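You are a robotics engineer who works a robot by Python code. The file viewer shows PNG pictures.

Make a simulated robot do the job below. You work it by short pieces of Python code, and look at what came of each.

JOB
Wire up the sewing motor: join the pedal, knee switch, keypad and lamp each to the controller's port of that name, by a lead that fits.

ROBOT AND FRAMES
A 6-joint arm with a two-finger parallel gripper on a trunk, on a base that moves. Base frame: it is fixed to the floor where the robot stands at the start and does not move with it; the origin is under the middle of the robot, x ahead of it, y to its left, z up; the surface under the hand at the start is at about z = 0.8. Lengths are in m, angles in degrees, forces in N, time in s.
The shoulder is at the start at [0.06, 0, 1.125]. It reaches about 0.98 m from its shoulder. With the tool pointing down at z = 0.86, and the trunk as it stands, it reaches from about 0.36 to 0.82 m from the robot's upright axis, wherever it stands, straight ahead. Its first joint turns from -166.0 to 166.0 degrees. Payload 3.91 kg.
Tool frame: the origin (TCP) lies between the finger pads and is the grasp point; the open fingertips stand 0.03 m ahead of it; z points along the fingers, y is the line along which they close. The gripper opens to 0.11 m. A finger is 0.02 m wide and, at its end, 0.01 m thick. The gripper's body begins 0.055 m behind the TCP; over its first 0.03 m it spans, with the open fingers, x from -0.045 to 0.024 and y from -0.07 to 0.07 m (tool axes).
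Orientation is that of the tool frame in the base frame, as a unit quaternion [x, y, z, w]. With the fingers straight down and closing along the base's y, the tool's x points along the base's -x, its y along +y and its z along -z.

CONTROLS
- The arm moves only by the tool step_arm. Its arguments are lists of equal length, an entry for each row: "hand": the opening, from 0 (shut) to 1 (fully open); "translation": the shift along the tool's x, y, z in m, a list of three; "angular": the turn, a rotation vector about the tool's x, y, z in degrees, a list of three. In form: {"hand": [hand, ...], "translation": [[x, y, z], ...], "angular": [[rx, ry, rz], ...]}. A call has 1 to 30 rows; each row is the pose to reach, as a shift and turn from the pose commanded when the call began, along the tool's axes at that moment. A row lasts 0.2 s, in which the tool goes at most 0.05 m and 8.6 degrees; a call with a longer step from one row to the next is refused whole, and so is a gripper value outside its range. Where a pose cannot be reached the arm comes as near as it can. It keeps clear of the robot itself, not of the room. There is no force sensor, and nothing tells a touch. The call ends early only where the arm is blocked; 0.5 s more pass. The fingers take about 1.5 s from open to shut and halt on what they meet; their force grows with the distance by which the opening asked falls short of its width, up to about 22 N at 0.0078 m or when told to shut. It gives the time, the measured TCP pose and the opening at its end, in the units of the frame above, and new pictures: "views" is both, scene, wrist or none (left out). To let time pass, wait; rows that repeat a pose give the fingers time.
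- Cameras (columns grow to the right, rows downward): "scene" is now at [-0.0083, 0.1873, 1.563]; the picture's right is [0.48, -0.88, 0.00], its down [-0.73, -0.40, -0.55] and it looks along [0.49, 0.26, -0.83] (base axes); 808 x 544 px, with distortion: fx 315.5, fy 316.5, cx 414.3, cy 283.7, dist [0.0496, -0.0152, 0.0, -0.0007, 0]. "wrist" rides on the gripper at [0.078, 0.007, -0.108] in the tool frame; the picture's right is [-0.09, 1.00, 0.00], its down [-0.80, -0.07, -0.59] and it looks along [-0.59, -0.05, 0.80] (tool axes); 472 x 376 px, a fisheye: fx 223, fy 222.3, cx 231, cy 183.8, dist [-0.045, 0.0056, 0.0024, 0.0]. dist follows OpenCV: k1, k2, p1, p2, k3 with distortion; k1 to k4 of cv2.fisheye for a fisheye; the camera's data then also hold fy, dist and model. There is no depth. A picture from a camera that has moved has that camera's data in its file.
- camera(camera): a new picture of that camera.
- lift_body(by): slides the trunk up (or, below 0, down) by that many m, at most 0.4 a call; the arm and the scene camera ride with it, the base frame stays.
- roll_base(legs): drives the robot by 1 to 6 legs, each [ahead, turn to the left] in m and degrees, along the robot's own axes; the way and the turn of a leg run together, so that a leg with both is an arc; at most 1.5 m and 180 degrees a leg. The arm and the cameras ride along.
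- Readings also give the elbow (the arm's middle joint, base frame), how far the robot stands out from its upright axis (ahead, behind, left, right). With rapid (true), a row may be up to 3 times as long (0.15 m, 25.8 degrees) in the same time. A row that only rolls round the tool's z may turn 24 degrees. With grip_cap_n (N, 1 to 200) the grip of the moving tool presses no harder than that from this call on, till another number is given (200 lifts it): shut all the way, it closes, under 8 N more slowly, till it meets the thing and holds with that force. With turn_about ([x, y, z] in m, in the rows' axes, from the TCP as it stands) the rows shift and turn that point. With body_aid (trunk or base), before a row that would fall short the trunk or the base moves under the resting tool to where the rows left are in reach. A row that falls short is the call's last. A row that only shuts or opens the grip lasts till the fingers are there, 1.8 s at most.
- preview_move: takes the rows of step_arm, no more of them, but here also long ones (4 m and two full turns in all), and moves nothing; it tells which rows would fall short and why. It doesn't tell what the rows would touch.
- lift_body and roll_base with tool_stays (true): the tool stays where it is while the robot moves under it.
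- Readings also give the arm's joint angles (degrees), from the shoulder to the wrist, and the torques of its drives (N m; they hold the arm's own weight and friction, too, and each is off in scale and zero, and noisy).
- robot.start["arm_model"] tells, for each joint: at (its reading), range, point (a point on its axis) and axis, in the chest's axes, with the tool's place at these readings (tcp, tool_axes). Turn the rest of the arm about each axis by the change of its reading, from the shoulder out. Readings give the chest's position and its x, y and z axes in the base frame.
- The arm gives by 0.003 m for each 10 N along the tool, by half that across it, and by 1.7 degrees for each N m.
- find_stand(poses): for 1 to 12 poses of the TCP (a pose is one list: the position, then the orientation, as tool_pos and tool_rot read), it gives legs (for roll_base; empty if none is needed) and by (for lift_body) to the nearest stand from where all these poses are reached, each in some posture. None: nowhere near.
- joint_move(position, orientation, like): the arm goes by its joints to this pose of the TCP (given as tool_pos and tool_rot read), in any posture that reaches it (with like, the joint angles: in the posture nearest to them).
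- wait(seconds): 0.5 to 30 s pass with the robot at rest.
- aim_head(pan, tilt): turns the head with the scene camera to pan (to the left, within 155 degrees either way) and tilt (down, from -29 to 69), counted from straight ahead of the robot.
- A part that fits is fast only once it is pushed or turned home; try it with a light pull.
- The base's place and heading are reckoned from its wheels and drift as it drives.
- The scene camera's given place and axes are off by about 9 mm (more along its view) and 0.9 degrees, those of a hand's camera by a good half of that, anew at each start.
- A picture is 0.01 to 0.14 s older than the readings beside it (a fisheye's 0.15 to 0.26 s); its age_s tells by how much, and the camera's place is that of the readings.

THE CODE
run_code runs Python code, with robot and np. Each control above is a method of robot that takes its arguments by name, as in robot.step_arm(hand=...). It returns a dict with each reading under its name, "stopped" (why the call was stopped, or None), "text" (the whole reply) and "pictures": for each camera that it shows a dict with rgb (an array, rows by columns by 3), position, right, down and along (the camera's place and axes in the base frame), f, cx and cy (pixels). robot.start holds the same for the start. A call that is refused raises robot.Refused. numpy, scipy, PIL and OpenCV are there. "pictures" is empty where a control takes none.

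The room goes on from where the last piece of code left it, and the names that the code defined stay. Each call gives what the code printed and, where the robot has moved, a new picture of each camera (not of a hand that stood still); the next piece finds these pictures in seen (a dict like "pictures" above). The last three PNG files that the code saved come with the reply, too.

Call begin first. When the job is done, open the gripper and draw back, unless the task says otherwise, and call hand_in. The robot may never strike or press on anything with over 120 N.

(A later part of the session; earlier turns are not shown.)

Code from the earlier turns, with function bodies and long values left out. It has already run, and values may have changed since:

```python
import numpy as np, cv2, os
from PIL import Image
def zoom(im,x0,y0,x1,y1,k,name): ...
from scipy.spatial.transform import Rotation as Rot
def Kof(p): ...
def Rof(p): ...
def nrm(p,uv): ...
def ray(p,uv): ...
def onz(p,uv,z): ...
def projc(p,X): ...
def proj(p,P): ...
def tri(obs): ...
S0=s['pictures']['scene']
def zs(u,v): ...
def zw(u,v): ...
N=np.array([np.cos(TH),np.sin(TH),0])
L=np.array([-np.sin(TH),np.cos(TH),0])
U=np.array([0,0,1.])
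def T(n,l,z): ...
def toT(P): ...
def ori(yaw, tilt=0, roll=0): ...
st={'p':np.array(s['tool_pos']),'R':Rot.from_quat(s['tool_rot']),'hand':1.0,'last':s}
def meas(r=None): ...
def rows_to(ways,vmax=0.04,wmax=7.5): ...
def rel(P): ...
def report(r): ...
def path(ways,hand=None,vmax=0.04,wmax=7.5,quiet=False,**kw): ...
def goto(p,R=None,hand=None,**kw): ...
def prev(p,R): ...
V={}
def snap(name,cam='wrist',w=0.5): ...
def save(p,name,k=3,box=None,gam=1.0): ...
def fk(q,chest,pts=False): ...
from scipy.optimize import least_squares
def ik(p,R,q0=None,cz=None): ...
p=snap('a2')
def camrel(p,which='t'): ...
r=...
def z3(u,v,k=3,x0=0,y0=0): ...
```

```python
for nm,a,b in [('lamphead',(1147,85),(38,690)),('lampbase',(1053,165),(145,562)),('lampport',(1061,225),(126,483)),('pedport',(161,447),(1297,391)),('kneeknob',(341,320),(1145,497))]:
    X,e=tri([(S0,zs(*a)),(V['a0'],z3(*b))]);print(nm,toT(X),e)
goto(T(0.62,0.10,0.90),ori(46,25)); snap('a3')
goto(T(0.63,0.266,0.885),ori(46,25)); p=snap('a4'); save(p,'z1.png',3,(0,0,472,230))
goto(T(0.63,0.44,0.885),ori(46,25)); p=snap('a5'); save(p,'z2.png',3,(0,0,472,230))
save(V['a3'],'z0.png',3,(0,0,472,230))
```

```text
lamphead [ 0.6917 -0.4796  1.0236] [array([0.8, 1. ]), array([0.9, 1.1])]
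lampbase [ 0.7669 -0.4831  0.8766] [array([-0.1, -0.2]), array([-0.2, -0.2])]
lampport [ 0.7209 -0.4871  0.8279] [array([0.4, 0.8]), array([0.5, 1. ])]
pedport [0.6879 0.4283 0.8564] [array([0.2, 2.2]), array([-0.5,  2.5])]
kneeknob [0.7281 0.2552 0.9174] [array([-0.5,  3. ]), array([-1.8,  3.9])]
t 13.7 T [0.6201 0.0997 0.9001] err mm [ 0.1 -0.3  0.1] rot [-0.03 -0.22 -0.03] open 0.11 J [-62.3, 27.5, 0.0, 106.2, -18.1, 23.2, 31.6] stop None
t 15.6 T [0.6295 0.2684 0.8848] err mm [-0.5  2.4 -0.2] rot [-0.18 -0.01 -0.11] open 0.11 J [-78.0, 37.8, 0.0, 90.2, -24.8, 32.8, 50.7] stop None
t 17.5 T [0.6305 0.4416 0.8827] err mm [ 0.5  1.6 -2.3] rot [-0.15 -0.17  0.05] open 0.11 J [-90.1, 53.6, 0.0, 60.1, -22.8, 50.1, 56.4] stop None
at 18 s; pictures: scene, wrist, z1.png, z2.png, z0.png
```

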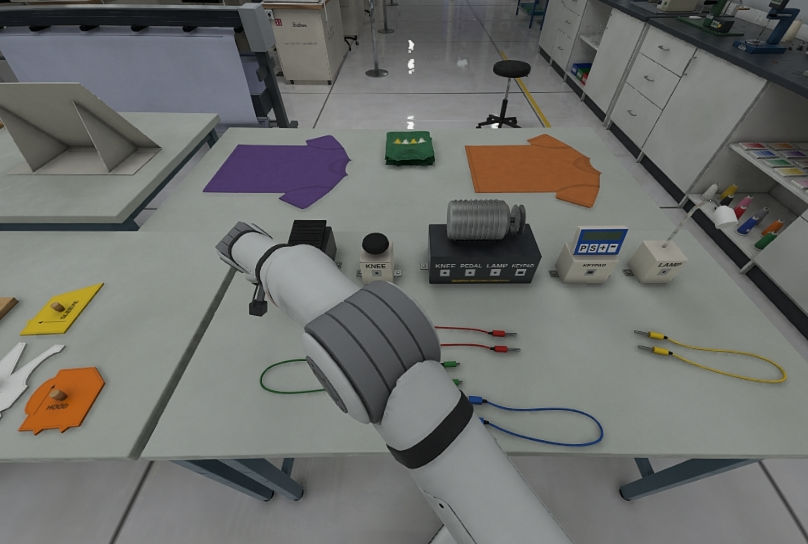

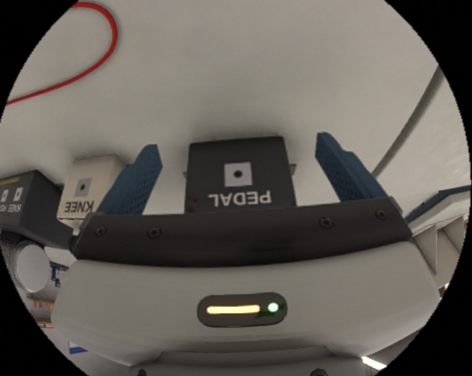

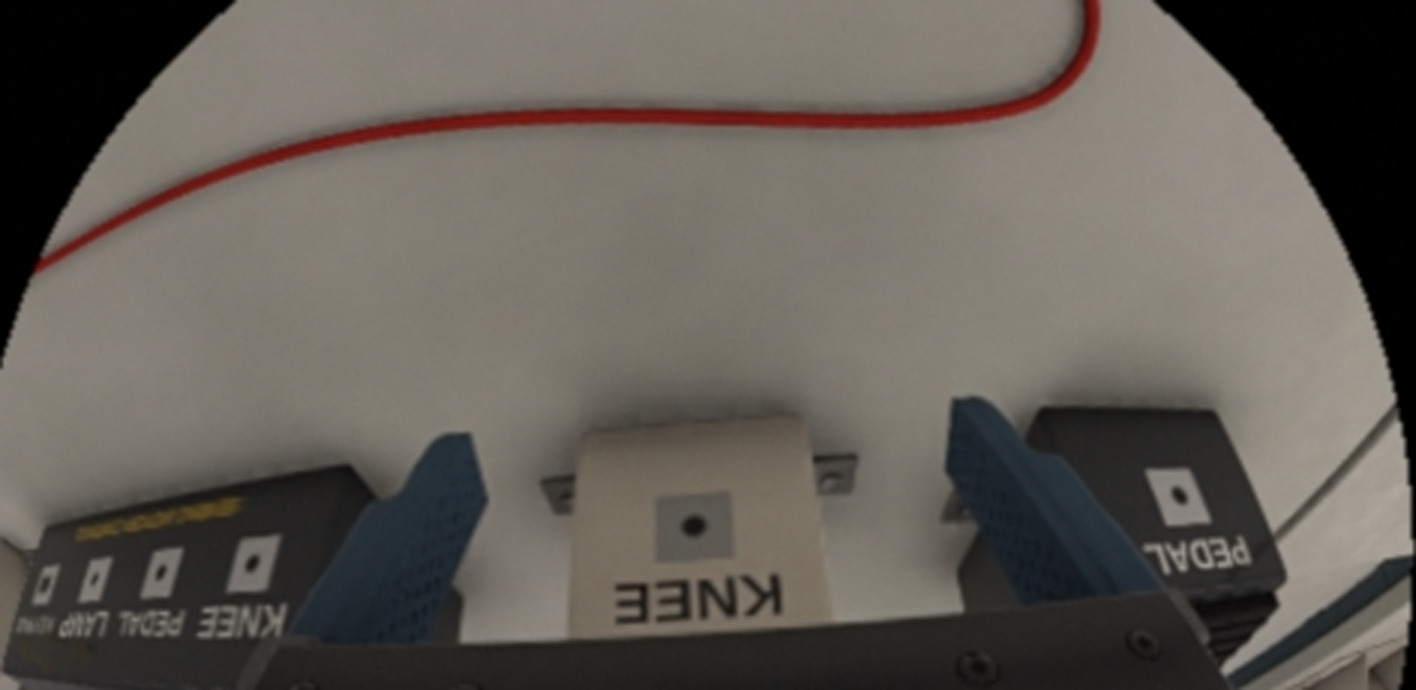

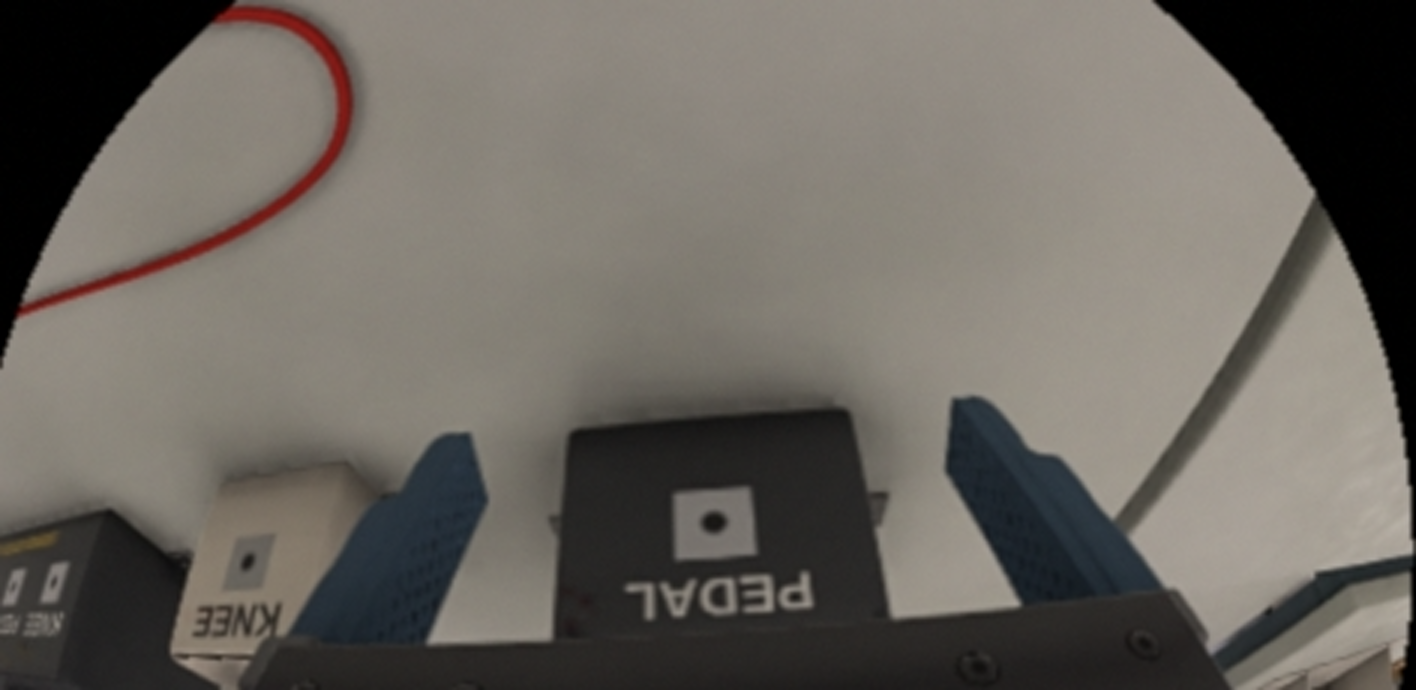

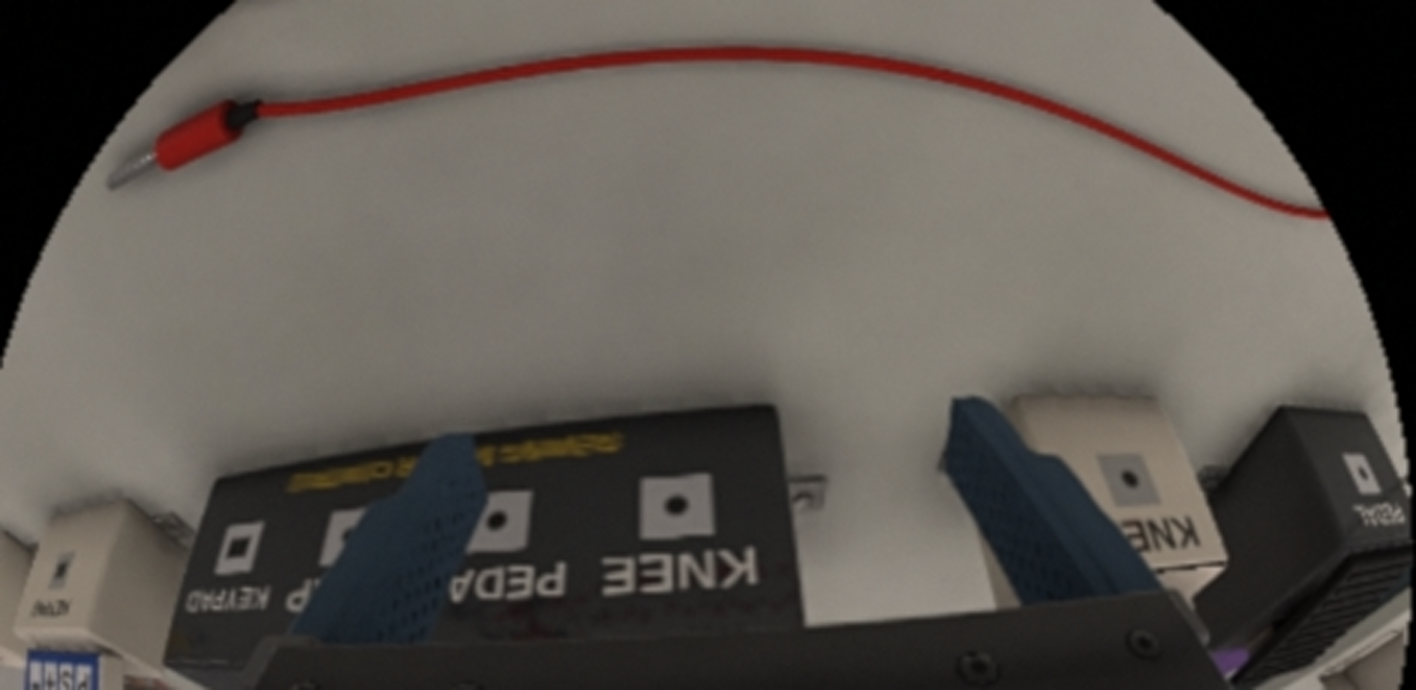

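```python
S1=snap('s1','scene',w=0); save(S1,'z0.png',3,(400,160,808,470))
goto(T(0.60,0.36,0.91),ori(66,20)); snap('a6')
goto(T(0.61,0.20,0.90),ori(66,20)); snap('a7')
goto(T(0.63,-0.10,0.885),ori(46,25)); p=snap('a8'); save(p,'z1.png',3,(0,0,472,230))
goto(T(0.62,-0.27,0.885),ori(46,25)); p=snap('a9'); save(p,'z2.png',3,(0,0,472,230))
```

```text
t 19.0 T [0.5998 0.3627 0.9096] err mm [-0.2  2.7 -0.4] rot [0.05 0.04 0.13] open 0.11 J [-83.7, 39.9, 0.0, 81.0, -9.3, 40.3, 23.7] stop None
t 20.9 T [0.6102 0.2009 0.8997] err mm [ 0.2  0.9 -0.3] rot [-0.07 -0.12 -0.22] open 0.11 J [-69.5, 31.1, 0.0, 98.3, -2.4, 30.6, 5.3] stop None
t 23.4 T [ 0.6323 -0.0989  0.8861] err mm [2.3 1.1 1.1] rot [ 0.25 -0.19 -0.12] open 0.11 J [-39.7, 28.2, 0.0, 107.7, 8.5, 19.3, -13.7] stop None
t 25.3 T [ 0.6203 -0.2692  0.8842] err mm [ 0.3  0.8 -0.8] rot [ 0.17 -0.04 -0.03] open 0.11 J [-21.3, 32.2, 0.0, 100.9, 24.4, 25.9, -44.7] stop None
at 26 s; pictures: scene, wrist, z0.png, z1.png, z2.png
```

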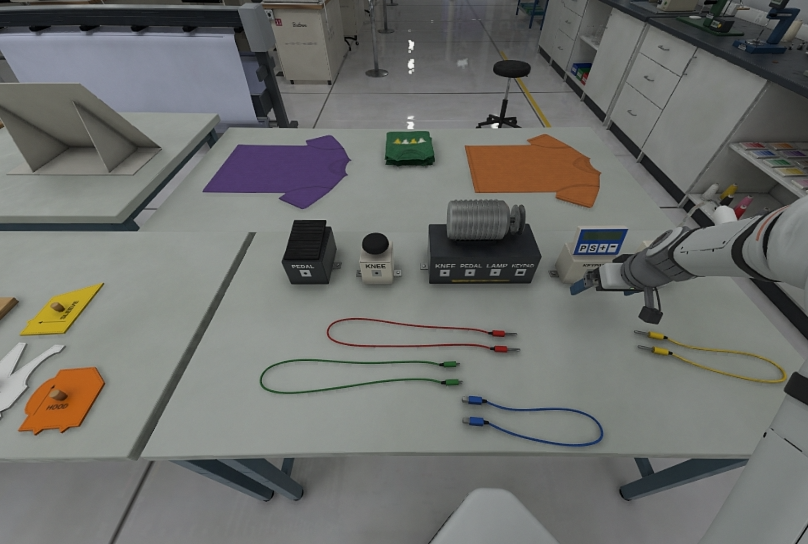

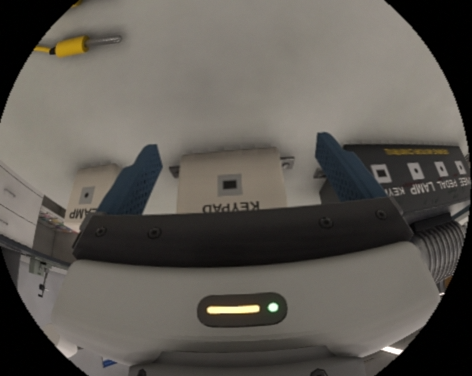

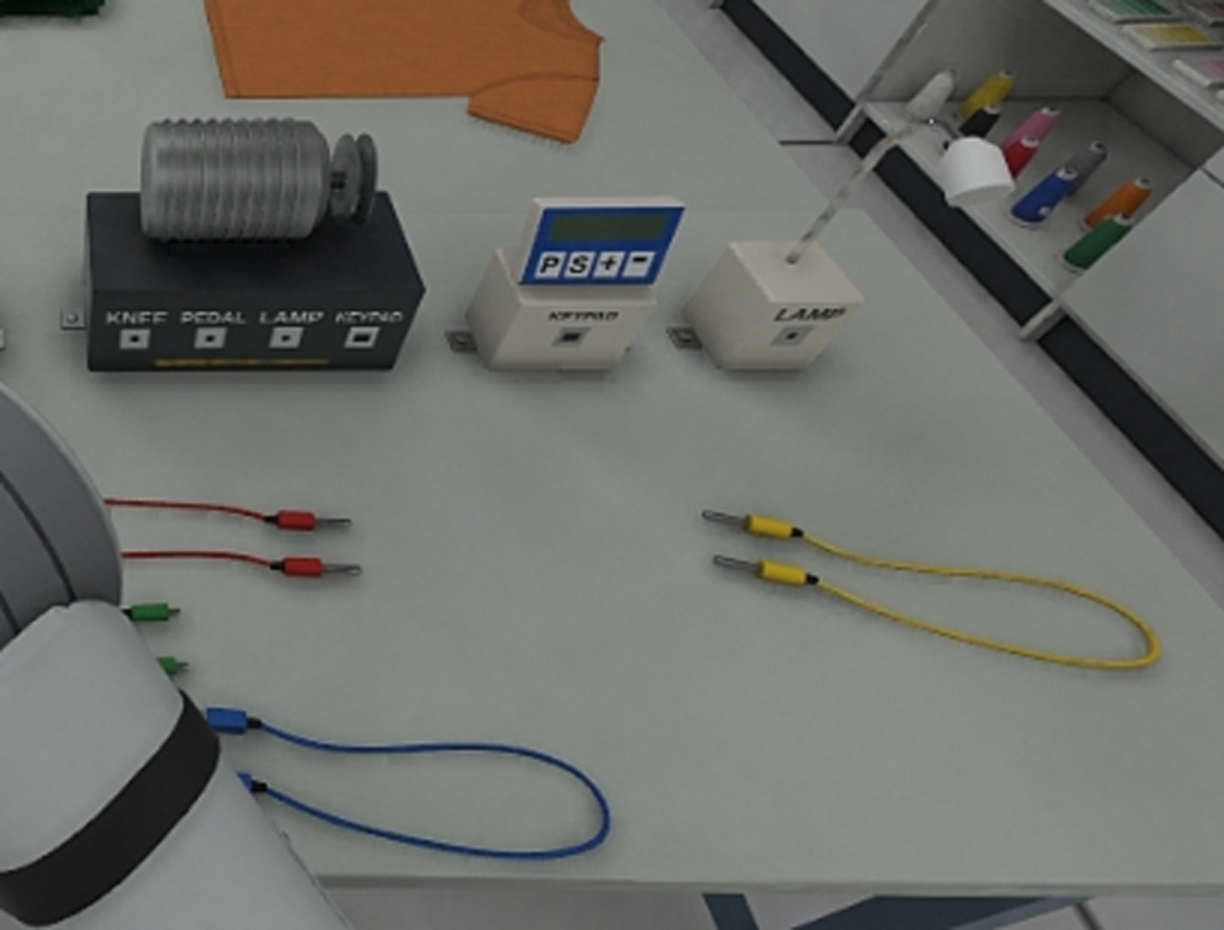

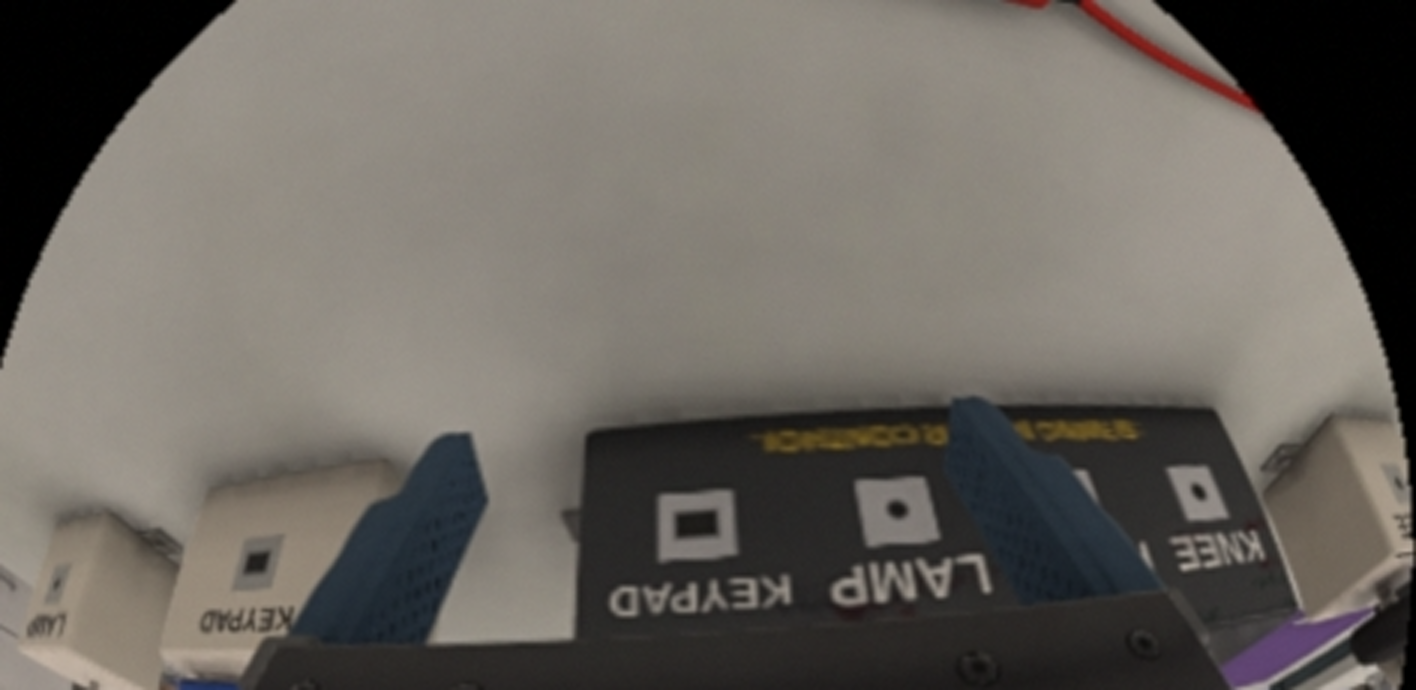

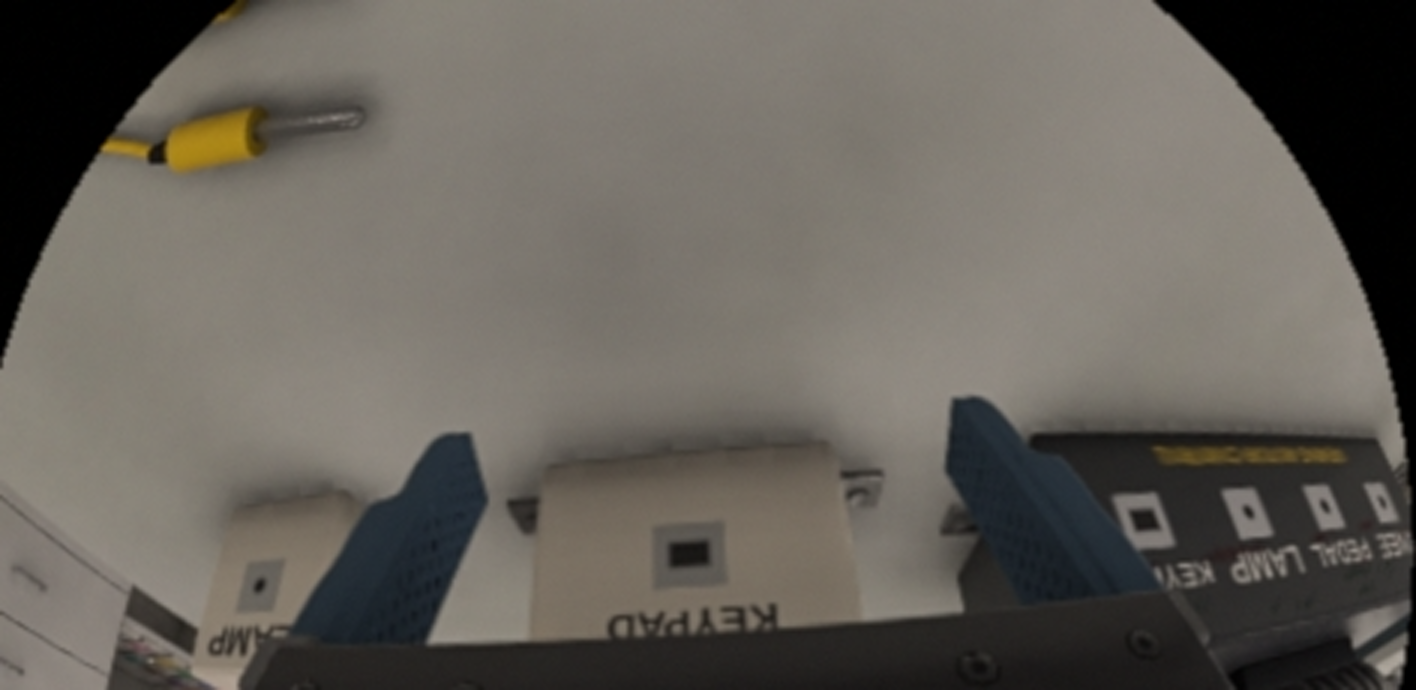

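```python
X,e=tri([(S1,z3(975,172,3,400,160)),(V['a0'],z3(38,690)),(S0,zs(1147,85))]);print('lamphead',toT(X),e)
X,e=tri([(S1,z3(793,335,3,400,160)),(V['a0'],z3(126,483)),(V['a9'],z3(259,585))]);print('lampport',toT(X),e)
goto(T(0.61,-0.44,0.885),ori(46,28)); p=snap('a10'); save(p,'z1.png',3,(0,0,472,230))
goto(T(0.59,-0.36,0.91),ori(22,20)); snap('a11')
goto(T(0.60,-0.18,0.91),ori(22,20)); snap('a12')
goto(T(0.61,-0.04,0.90),ori(10,15)); snap('a13')
goto(T(0.62,0.0,0.96),ori(46,0)); snap('a14')
goto(T(0.61,0.03,0.90),ori(85,15)); snap('a15')
goto(T(0.60,-0.02,0.92),ori(46,15,20)); snap('a16')
goto(T(0.60,0.02,0.92),ori(46,15,-20)); snap('a17')
goto(T(0.56,0.0,0.90),ori(46,10)); snap('a18')
def mont(names,fn,k=1.5,box=(0,0,472,230),cols=2):
    ims=[cv2.resize(V[n]['rgb'][box[1]:box[3],box[0]:box[2]],None,fx=k,fy=k,interpolation=cv2.INTER_CUBIC) for n in names]
    while len(ims)%cols: ims.append(ims[0]*0)
    Image.fromarray(np.vstack([np.hstack(ims[i:i+cols]) for i in range(0,len(ims),cols)])).save(fn)
mont(['a%d'%i for i in range(11,19)],'z2.png')
```

```text
lamphead [ 0.691  -0.4791  1.0231] [array([ 0.2, -0.8]), array([0.8, 0.8]), array([0.7, 1.4])]
lampport [ 0.7132 -0.4741  0.8361] [array([-1.4,  0.9]), array([0.3, 1.4]), array([-2.1, -0.6])]
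t 27.2 T [ 0.6133 -0.4387  0.8857] err mm [3.3 1.3 0.7] rot [0.03 0.07 0.22] open 0.11 J [-6.2, 41.8, 0.0, 83.6, 30.6, 36.6, -62.0] stop None
t 28.9 T [ 0.5892 -0.3595  0.9089] err mm [-0.8  0.5 -1.1] rot [-0.  -0.2 -0.1] open 0.11 J [-15.1, 32.1, 0.0, 95.2, 4.5, 32.9, -10.2] stop None
t 30.8 T [ 0.5987 -0.1815  0.9096] err mm [-1.3 -1.5 -0.4] rot [ 0.05 -0.1   0.02] open 0.11 J [-33.6, 25.3, 0.0, 106.8, -8.2, 28.5, 18.1] stop None
t 32.5 T [ 0.6098 -0.0375  0.8988] err mm [-0.2  2.5 -1.2] rot [-0.12  0.27 -0.08] open 0.11 J [-50.1, 28.2, 0.0, 102.4, -15.6, 39.0, 51.4] stop None
t 34.6 T [0.6207 0.0013 0.9601] err mm [0.7 1.3 0.1] rot [ 0.06 -0.15  0.26] open 0.11 J [-50.5, 30.2, 0.0, 87.4, -0.1, 62.2, 4.3] stop None
t 36.7 T [0.61   0.0307 0.9   ] err mm [0.  0.7 0. ] rot [-0.26  0.14  0.16] open 0.11 J [-50.6, 28.4, 0.0, 102.2, 13.3, 37.9, -44.4] stop None
t 38.8 T [ 0.5999 -0.0207  0.9189] err mm [-0.1 -0.7 -1.1] rot [ 0.07  0.05 -0.33] open 0.11 J [-40.9, 25.2, 0.0, 106.2, 33.7, 39.5, -26.7] stop None
t 40.9 T [0.6018 0.0208 0.9216] err mm [1.8 0.8 1.6] rot [ 0.02  0.19 -0.12] open 0.11 J [-60.6, 27.1, 0.0, 102.7, -33.0, 45.0, 34.7] stop None
t 42.5 T [0.5606 0.001  0.8992] err mm [ 0.6  1.  -0.8] rot [0.04 0.13 0.08] open 0.11 J [-51.1, 23.2, 0.0, 110.5, -1.5, 36.5, 6.1] stop None
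at 43 s; pictures: scene, wrist, z1.png, z2.png
```

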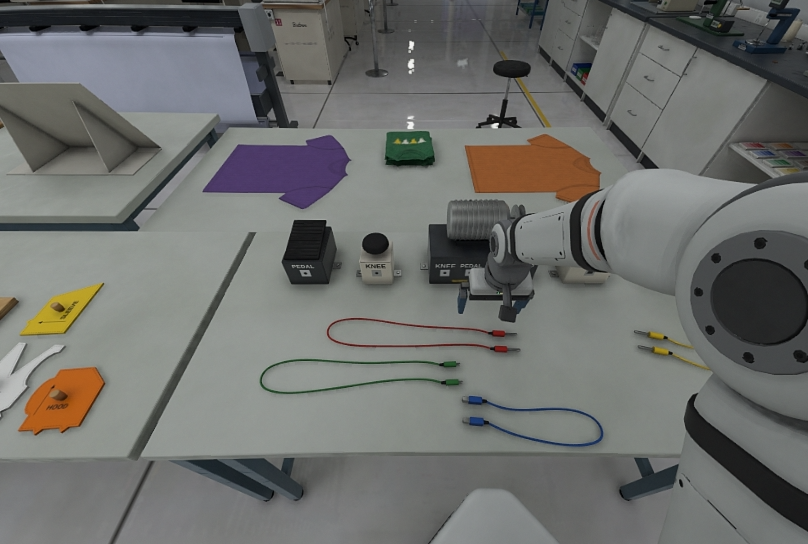

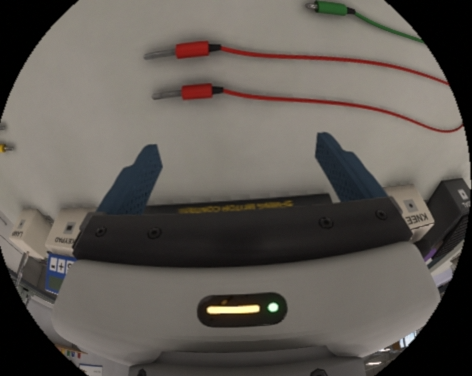

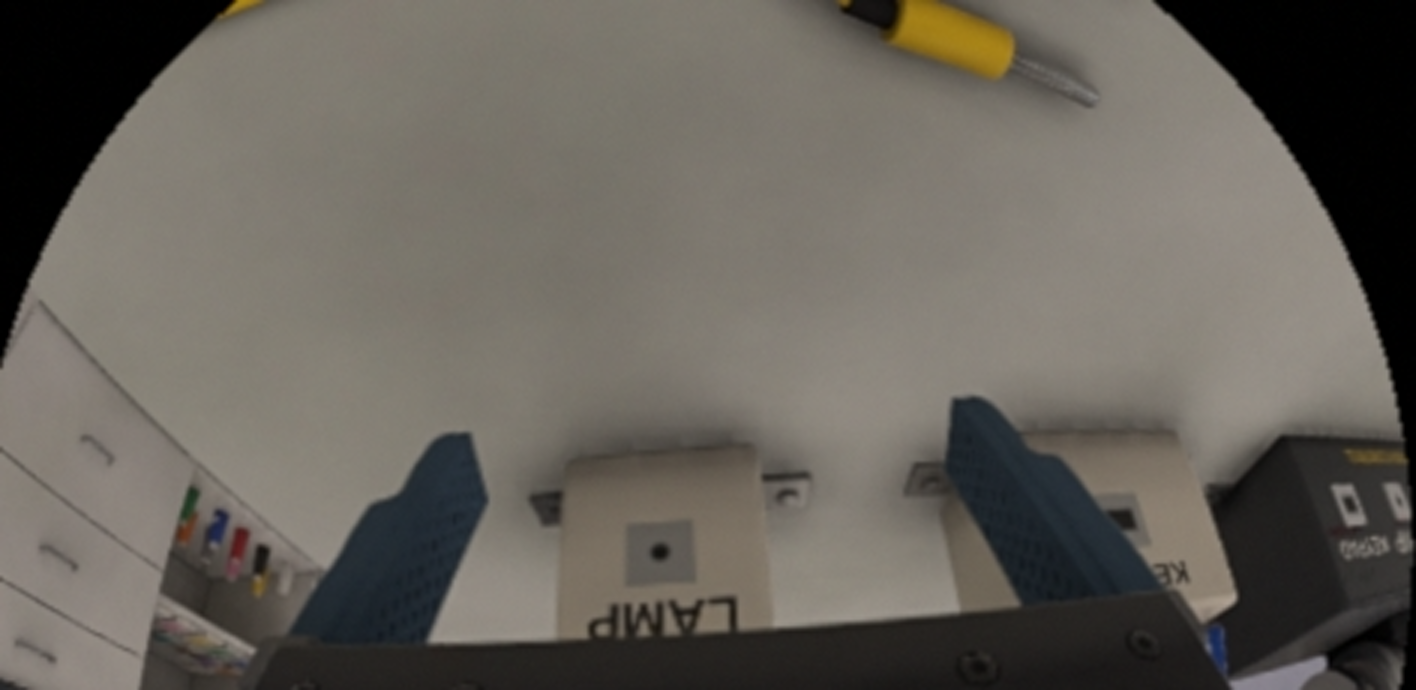

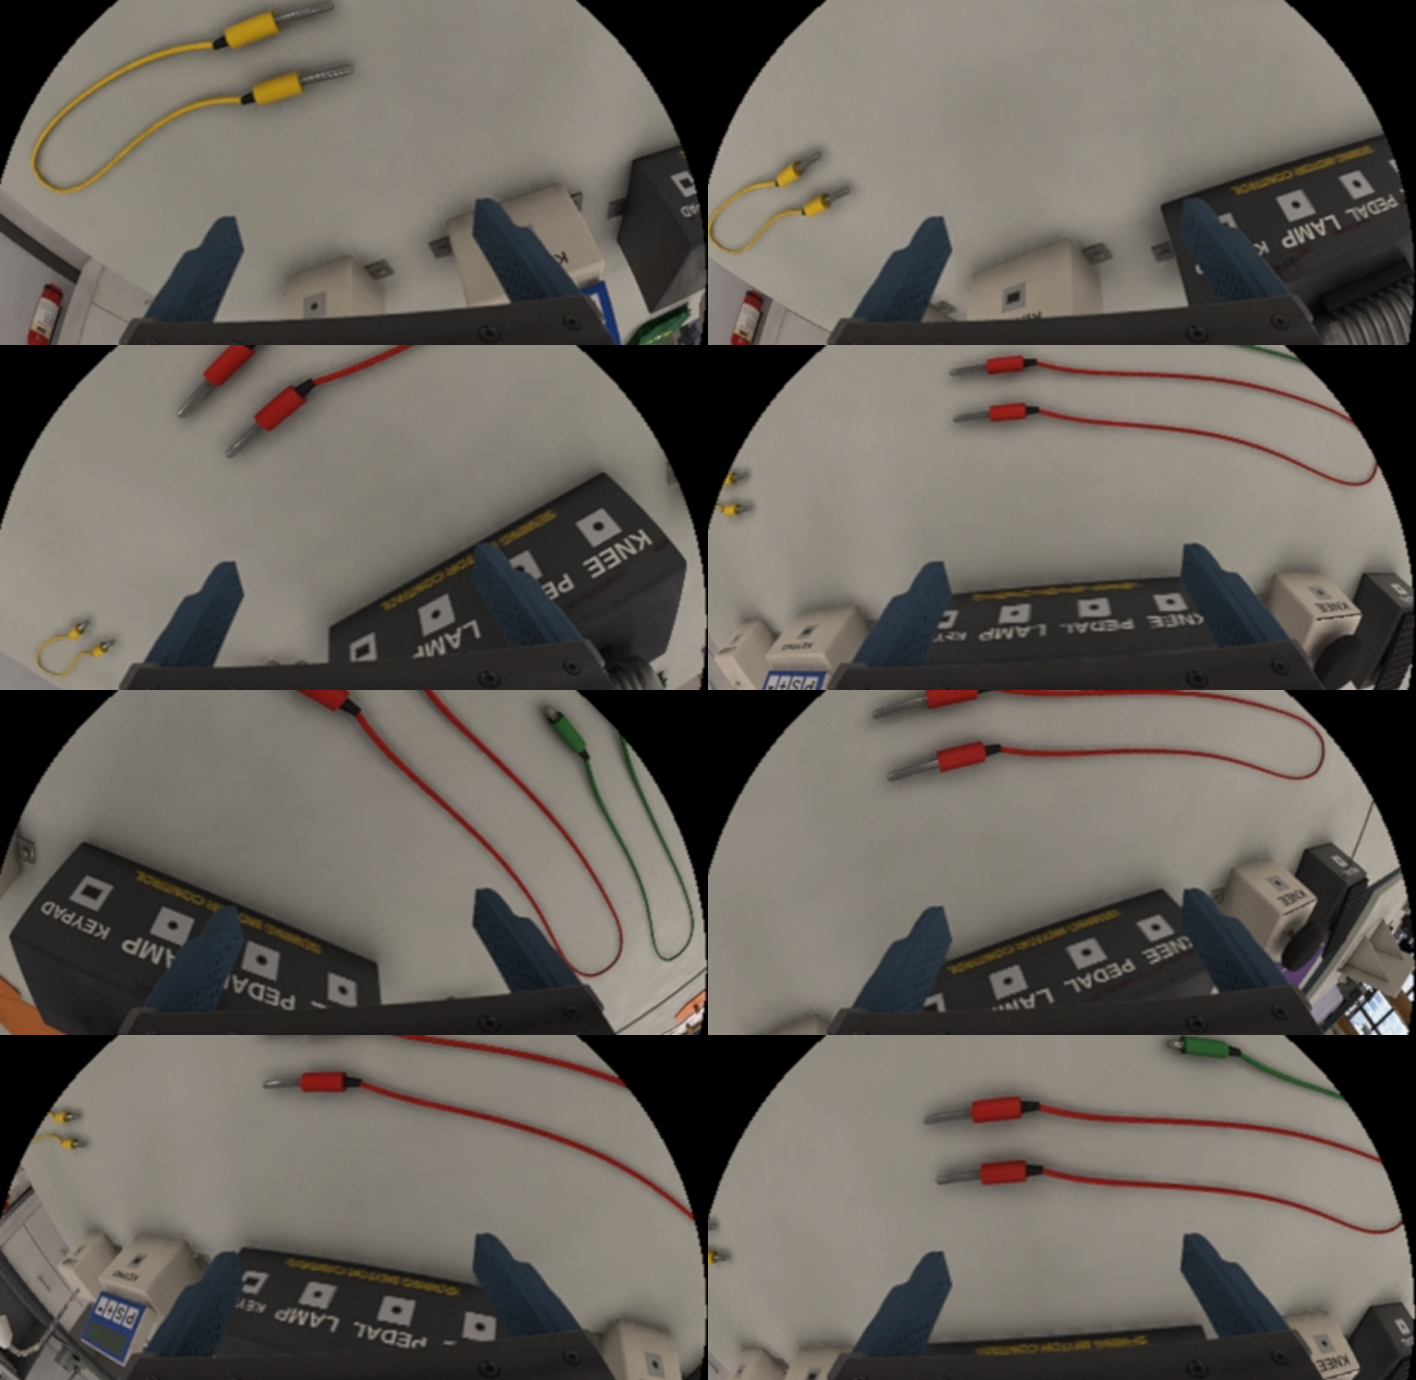

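```python
for n,uv in dict(r1=(498,334),r2=(501,349),g1=(450,364),g2=(452,382),b1=(475,400),b2=(476,422),y1=(657,336),y2=(661,351)).items():
    print(n,toT(onz(S1,uv,0.806)))
goto(T(0.48,0.09,0.88),ori(46,5)); p=snap('b0'); 
goto(T(0.44,0.03,0.865),ori(46,10)); p=snap('b1'); 
save(V['b0'],'z1.png',3,(0,0,472,230));save(V['b1'],'z2.png',3,(0,0,472,230))
```

```text
r1 [[ 0.5459 -0.0347  0.806 ]]
r2 [[ 0.5068 -0.0342  0.806 ]]
g1 [[0.4702 0.0819 0.806 ]]
g2 [[0.4299 0.081  0.806 ]]
b1 [[0.393  0.0387 0.806 ]]
b2 [[0.3516 0.0424 0.806 ]]
y1 [[ 0.5425 -0.3903  0.806 ]]
y2 [[ 0.5044 -0.3792  0.806 ]]
t 44.3 T [0.4804 0.0939 0.8799] err mm [ 0.4  3.9 -0.1] rot [-0.04 -0.09 -0.06] open 0.11 J [-64.1, 19.7, 0.0, 119.6, -2.7, 35.9, 20.2] stop None
t 45.6 T [0.4387 0.0317 0.8643] err mm [-1.3  1.7 -0.7] rot [0.4  0.11 0.12] open 0.11 J [-57.5, 14.2, 0.0, 132.5, -4.2, 23.6, 15.2] stop None
at 46 s; pictures: scene, wrist, z1.png, z2.png
```

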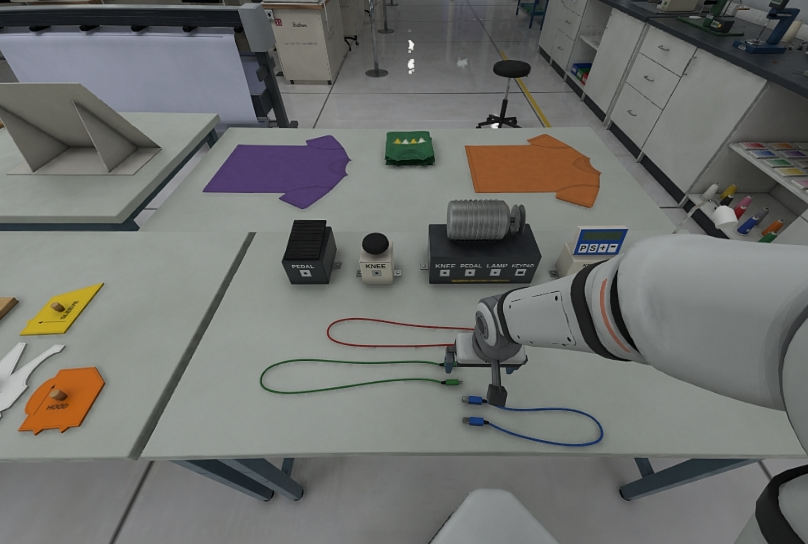

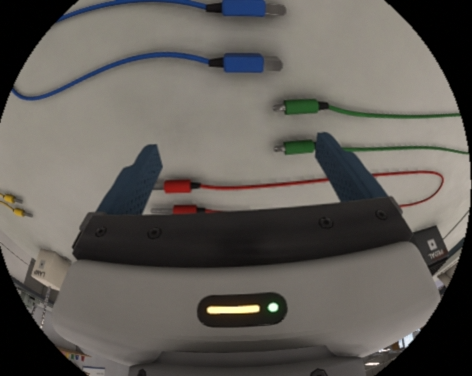

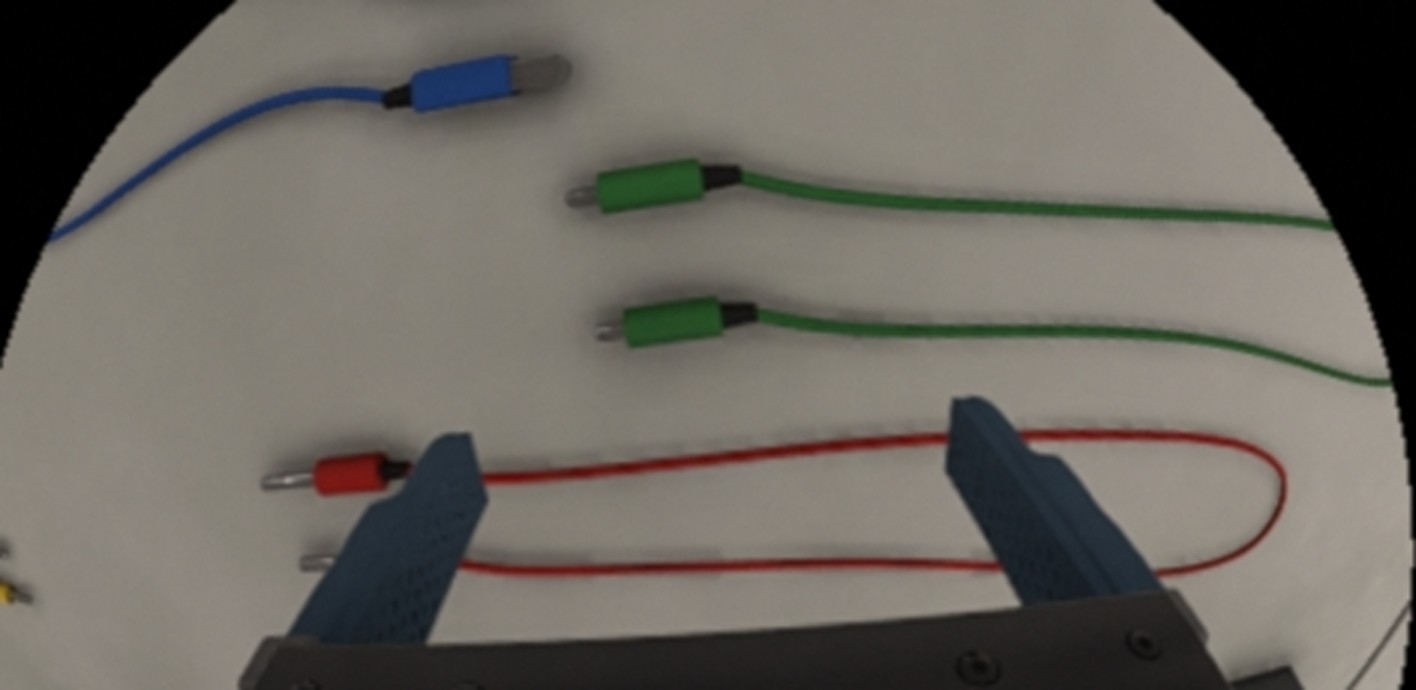

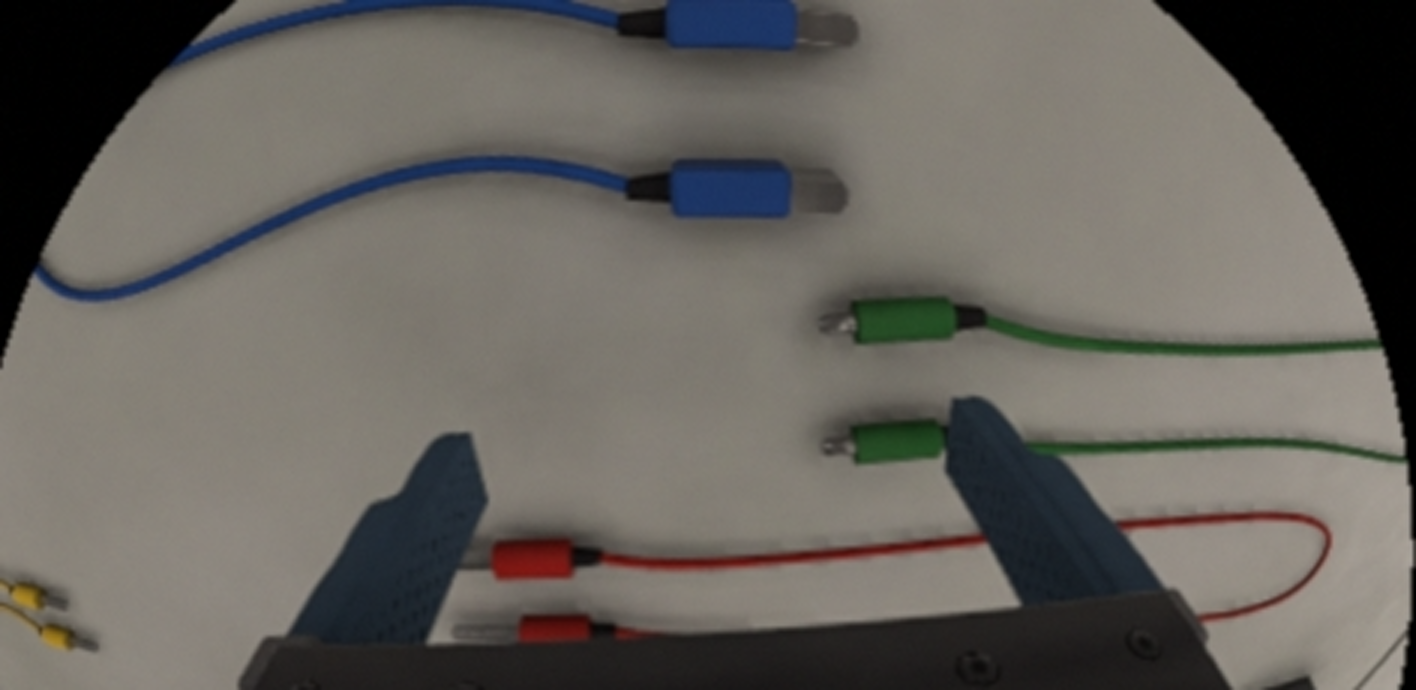

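```python
from scipy.ndimage import map_coordinates, gaussian_filter
from scipy.special import erf
CAM={'t':np.array([0.078,0.007,-0.108]),'R':Rot.from_rotvec(np.radians([-27.6,-30.3,91.4]))}
def withcam(p,tp=None,tR=None,cam=None):
    cam=cam or CAM; tp=p['cp'] if tp is None else tp; tR=p['cR'] if tR is None else tR
    q=dict(p); q['position']=tp+tR.apply(cam['t']); M=(tR*cam['R']).as_matrix()
    q['right'],q['down'],q['along']=M[:,0],M[:,1],M[:,2]; return q
PORT=dict(cK=T(.6975,.0915,.8424),cP=T(.6975,.0267,.8424),cL=T(.6975,-.038,.8424),cY=T(.6975,-.103,.8424),K=T(.6975,.268,.8424),P=T(.6975,.443,.8424),Y=T(.6975,-.273,.8424),Lm=T(.6975,-.449,.8424))
def rect(q,C,ex,ey,hx,hy,res,color=False,order=3):
    a=np.arange(-hx,hx+res/2,res);b=np.arange(-hy,hy+res/2,res);A,B=np.meshgrid(a,b)
    uv=proj(q,C+A.reshape(-1,1)*ex+B.reshape(-1,1)*ey)
    im=q['rgb'].astype(float)
    if color: out=np.stack([map_coordinates(im[...,c],[uv[:,1],uv[:,0]],order=order).reshape(A.shape) for c in range(3)],-1)
    else: out=map_coordinates(im.mean(2),[uv[:,1],uv[:,0]],order=order).reshape(A.shape)
    return out,A,B,uv
# mask of the gripper in the wrist picture (open fingers)
GM=np.zeros((376,472),np.uint8)
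for poly in [[(243,660),(290,630),(370,500),(400,490),(430,435),(472,430),(490,500),(430,645)],[(945,470),(950,395),(990,395),(1030,450),(1065,455),(1160,590),(1020,610)],[(200,760),(260,636),(700,635),(1180,588),(1260,720),(1416,1128),(0,1128)]]:
    cv2.fillPoly(GM,[(np.array(poly)/3).astype(np.int32)],1)
yy,xx=np.mgrid[:376,:472]; GM[np.hypot(xx-235.5,yy-187.5)>238]=1
GM=cv2.dilate(GM,np.ones((3,3),np.uint8))
def fitport(q,name,C=None,mask=None,free=False,W=0.0125):
    C=PORT[name] if C is None else C; mask=GM if mask is None else mask
    uv0=proj(q,C)[0]
    if not(8<uv0[0]<464 and 8<uv0[1]<230) or mask[int(uv0[1]),int(uv0[0])]: return None
    g=q['rgb'].astype(float).mean(2)
    # coarse search by the dark hole
    im,A,B,uv=rect(q,C,-L,-U,0.008,0.008,0.0005,order=1)
    sm=gaussian_filter(im,4)-gaussian_filter(im,10)
    i=np.unravel_index(np.argmin(sm),sm.shape); C=C-L*A[i]-U*B[i]
    cs=proj(q,[C+a*L*.016+b*U*.016 for a in(-1,1) for b in (-1,1)])
    x0,y0=np.floor(cs.min(0)).astype(int);x1,y1=np.ceil(cs.max(0)).astype(int)
    X,Y=np.meshgrid(np.arange(max(x0,0),min(x1,471)+1),np.arange(max(y0,0),min(y1,375)+1));X=X.ravel();Y=Y.ravel()
    def pl(X,Y):
        d=ray(q,np.c_[X,Y]);t=((C-q['position'])@N)/(d@N);P=q['position']+d*t[:,None]-C;return P@L,P@U
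    a,b=pl(X,Y);k=(abs(a)<.0155)&(abs(b)<.0155)
    if mask[Y[k],X[k]].mean()>0.03: return None
    k&=mask[Y,X]==0
    X,Y,a,b=X[k],Y[k],a[k],b[k]
    a1,b1=pl(X+1,Y);a2,b2=pl(X,Y+1)
    sa=np.hypot(a1-a,a2-a);sb=np.hypot(b1-b,b2-b);I=g[Y,X]
    def box(x,h,s): return .5*(erf((x+h)/s/1.414)-erf((x-h)/s/1.414))
    def model(x):
        u=a-x[0]*1e-3;v=b-x[1]*1e-3;s=x[2]
        pl_=box(u,x[3]*1e-3,sa*s)*box(v,x[4]*1e-3,sb*s)
        if name[-1]=='Y': h=box(u,x[5]*1e-3,sa*s)*box(v,x[6]*1e-3,sb*s)
        else:
            r=np.hypot(u,v)+1e-9;sr=np.sqrt((sa*u/r)**2+(sb*v/r)**2)*s+1e-6
            h=.5*(1-erf((r-x[5]*1e-3)/sr/1.414))
        return np.c_[np.ones(len(a)),pl_,h]
    def f(x):
        M=model(x);c=np.linalg.lstsq(M,I,rcond=None)[0];return np.r_[M@c-I,0.01*(x[6]-4)]
    o=least_squares(f,[0,0,.8,12.5,12.5,7 if name[-1]=='Y' else 3.5,4])
    Cn=C+L*o.x[0]*1e-3+U*o.x[1]*1e-3
    return dict(uv=proj(q,Cn)[0],x=o.x,rms=np.sqrt(np.mean(o.fun**2)),C=Cn,res=(sa.mean()*1e3,sb.mean()*1e3))
OBS=[]
for vn,p in V.items():
    if p['model']!='fisheye': continue
    q=withcam(p)
    for pn in PORT:
        o=fitport(q,pn)
        if o and max(o['res'])<2.6:
            print(vn,pn,np.round(o['uv'],1),np.round(o['x'][2:],2),round(o['rms'],1),np.round(o['res'],2),toT(o['C']))
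            OBS.append((vn,pn,o))
```

```text
a0 cK [289.5 125.2] [ 0.78 12.5  12.45  3.69  4.  ] 5.7 [1.75 2.25] [0.6975 0.0899 0.8404]
a0 cP [249.9 127.2] [ 0.89 12.42 12.44  3.58  4.  ] 6.0 [1.61 2.21] [0.6975 0.0249 0.8408]
a0 cL [209.7 130.6] [ 0.84 12.29 12.43  3.17  4.  ] 6.5 [1.64 2.23] [ 0.6975 -0.04    0.8412]
a0 cY [171.7 135. ] [ 0.76 12.29 12.38  6.62  4.42] 5.9 [1.83 2.29] [ 0.6975 -0.1045  0.8414]
a1 cP [259. 163.] [ 0.82 12.47 12.32  3.71  4.  ] 4.2 [1.16 1.38] [0.6975 0.0271 0.844 ]
a1 cL [202.9 167.3] [ 0.83 12.3  12.32  3.27  4.  ] 4.1 [1.19 1.4 ] [ 0.6975 -0.0379  0.8443]
a2 cP [264.1 179.1] [ 0.83 12.45 12.35  3.84  4.  ] 3.3 [0.96 1.08] [0.6975 0.0273 0.8424]
a2 cL [196.2 184.1] [ 0.76 12.43 12.36  3.3   4.  ] 3.6 [1.  1.1] [ 0.6975 -0.0378  0.8426]
a3 cK [225.  168.1] [ 0.85 12.47 12.5   3.78  4.  ] 3.9 [1.04 1.23] [0.6975 0.0896 0.8406]
a3 cY [ 79.  182.2] [ 0.75 12.27 12.35  6.52  4.8 ] 3.6 [2.16 1.56] [ 0.6975 -0.1056  0.8414]
a3 K [376.  159.1] [ 0.78 12.76 12.78  3.68  4.  ] 2.7 [1.74 1.43] [0.6975 0.2701 0.8395]
a4 cK [ 83.7 187.5] [ 0.79 12.44 12.48  3.73  4.  ] 3.1 [1.91 1.41] [0.6975 0.0833 0.8411]
a4 K [230.8 174.8] [ 0.84 12.45 12.66  3.71  4.  ] 1.8 [0.96 1.12] [0.6975 0.262  0.8401]
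a4 P [392.6 164.9] [ 0.72 13.09 12.78  3.87  4.  ] 3.7 [1.84 1.35] [0.6975 0.4506 0.8397]
a5 K [ 82.2 186.8] [ 0.73 12.5  12.7   3.71  4.  ] 2.5 [1.88 1.43] [0.6975 0.254  0.84  ]
a5 P [237.5 173.8] [ 0.87 12.88 12.85  3.96  4.  ] 2.9 [0.96 1.12] [0.6975 0.4424 0.8395]
a6 cK [ 23.2 154.8] [-1.12 24.78 12.45 13.43  4.  ] 9.1 [2.5  1.69] [0.6975 0.1015 0.8404]
a6 P [275.3 185.5] [ 0.83 13.03 12.9   3.91  4.  ] 4.3 [1.43 1.51] [0.6975 0.4452 0.8388]
a7 cK [104.5 165.6] [ 0.8  12.65 12.6   3.74  4.  ] 3.4 [1.28 1.32] [0.6975 0.0839 0.8386]
a7 cP [ 57.9 160. ] [ 0.81 12.7  12.58  3.66  4.  ] 3.1 [1.68 1.41] [0.6975 0.018  0.8388]
a7 cL [ 22.6 155.8] [ 0.72 12.56 12.51  3.18  4.  ] 3.0 [2.26 1.54] [ 0.6975 -0.0475  0.8392]
a7 K [264.8 185.2] [ 0.81 12.78 12.99  3.71  4.  ] 2.6 [1.29 1.4 ] [0.6975 0.2658 0.8375]
a8 cK [399.  163.7] [ 0.77 12.89 12.59  3.78  4.  ] 3.8 [1.97 1.39] [0.6975 0.0969 0.8384]
a8 cL [298.6 169.6] [ 0.78 12.65 12.59  3.37  4.  ] 4.5 [1.05 1.15] [ 0.6975 -0.0372  0.8393]
a8 cY [231.7 174.3] [ 0.86 12.4  12.46  6.91  4.86] 4.2 [0.96 1.12] [ 0.6975 -0.1032  0.8396]
a8 Y [ 85.2 187. ] [ 0.76 12.11 12.48  6.5   4.69] 3.0 [1.87 1.39] [ 0.6975 -0.2803  0.8406]
a9 cL [415.6 170.4] [ 0.72 12.78 12.42  3.19  4.  ] 4.2 [2.35 1.48] [ 0.6975 -0.0348  0.8436]
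a9 Y [229.2 184.2] [ 0.84 11.99 12.21  6.61  4.58] 1.8 [0.99 1.13] [ 0.6975 -0.2766  0.8448]
a9 Lm [ 86.2 194.6] [ 0.7  11.68 12.07  3.1   4.  ] 2.5 [1.93 1.41] [ 0.6975 -0.4549  0.8457]
a10 Lm [219.5 183.6] [ 0.81 12.08 12.22  3.03  4.  ] 1.7 [1.04 1.15] [ 0.6975 -0.4572  0.8436]
a12 cP [432.1 122.4] [ 0.78 12.43 12.14  3.65  4.  ] 3.6 [1.77 1.4 ] [0.6975 0.029  0.8443]
a12 cL [391.4 136.2] [ 0.78 12.27 12.1   3.22  4.  ] 3.9 [1.36 1.32] [ 0.6975 -0.0352  0.8448]
a12 Y [203.2 197.7] [ 0.8  11.84 12.01  6.31  4.48] 3.4 [1.55 1.54] [ 0.6975 -0.271   0.8462]
a13 cK [398.5 120.7] [ 0.74 12.24 12.09  3.72  4.  ] 3.1 [1.15 1.21] [0.6975 0.0916 0.8458]
a13 cL [290.2 179.3] [ 0.79 12.1  12.03  3.17  4.  ] 2.7 [1.09 1.3 ] [ 0.6975 -0.036   0.8468]
a14 cK [307.8 170.9] [ 0.81 12.47 12.54  3.83  4.  ] 6.3 [1.49 2.24] [0.6975 0.0908 0.8414]
a14 cP [256.9 174.5] [ 0.86 12.54 12.5   3.7   4.  ] 6.5 [1.24 2.16] [0.6975 0.0249 0.8421]
a14 cL [204.1 178.6] [ 0.85 12.42 12.48  3.18  4.  ] 6.1 [1.3  2.18] [ 0.6975 -0.0407  0.8427]
a15 cY [ 60.5 134.4] [ 0.74 12.34 12.4   6.84  4.8 ] 3.1 [1.23 1.27] [ 0.6975 -0.1105  0.8417]
a16 cK [297.9 157.9] [ 0.89 12.61 12.49  3.64  4.  ] 3.5 [1.58 1.63] [0.6975 0.0929 0.8435]
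a16 cP [251.8 174.7] [ 0.88 12.61 12.45  3.65  4.  ] 4.0 [1.26 1.5 ] [0.6975 0.027  0.8442]
a16 cL [199.5 193.8] [ 0.81 12.44 12.4   3.3   4.  ] 3.6 [1.15 1.45] [ 0.6975 -0.0385  0.8448]
a17 cP [264. 183.] [ 0.85 12.56 12.43  3.69  4.  ] 4.2 [1.17 1.45] [0.6975 0.0241 0.8401]
a17 cL [211.3 172.6] [ 0.89 12.4  12.36  3.17  4.  ] 4.1 [1.35 1.54] [ 0.6975 -0.0413  0.8408]
a17 K [436.3 219.2] [ 0.67 12.63 12.76  3.76  4.  ] 2.7 [2.36 1.69] [0.6975 0.2718 0.8372]
at 46 s; pictures: none, as the robot has not moved
```

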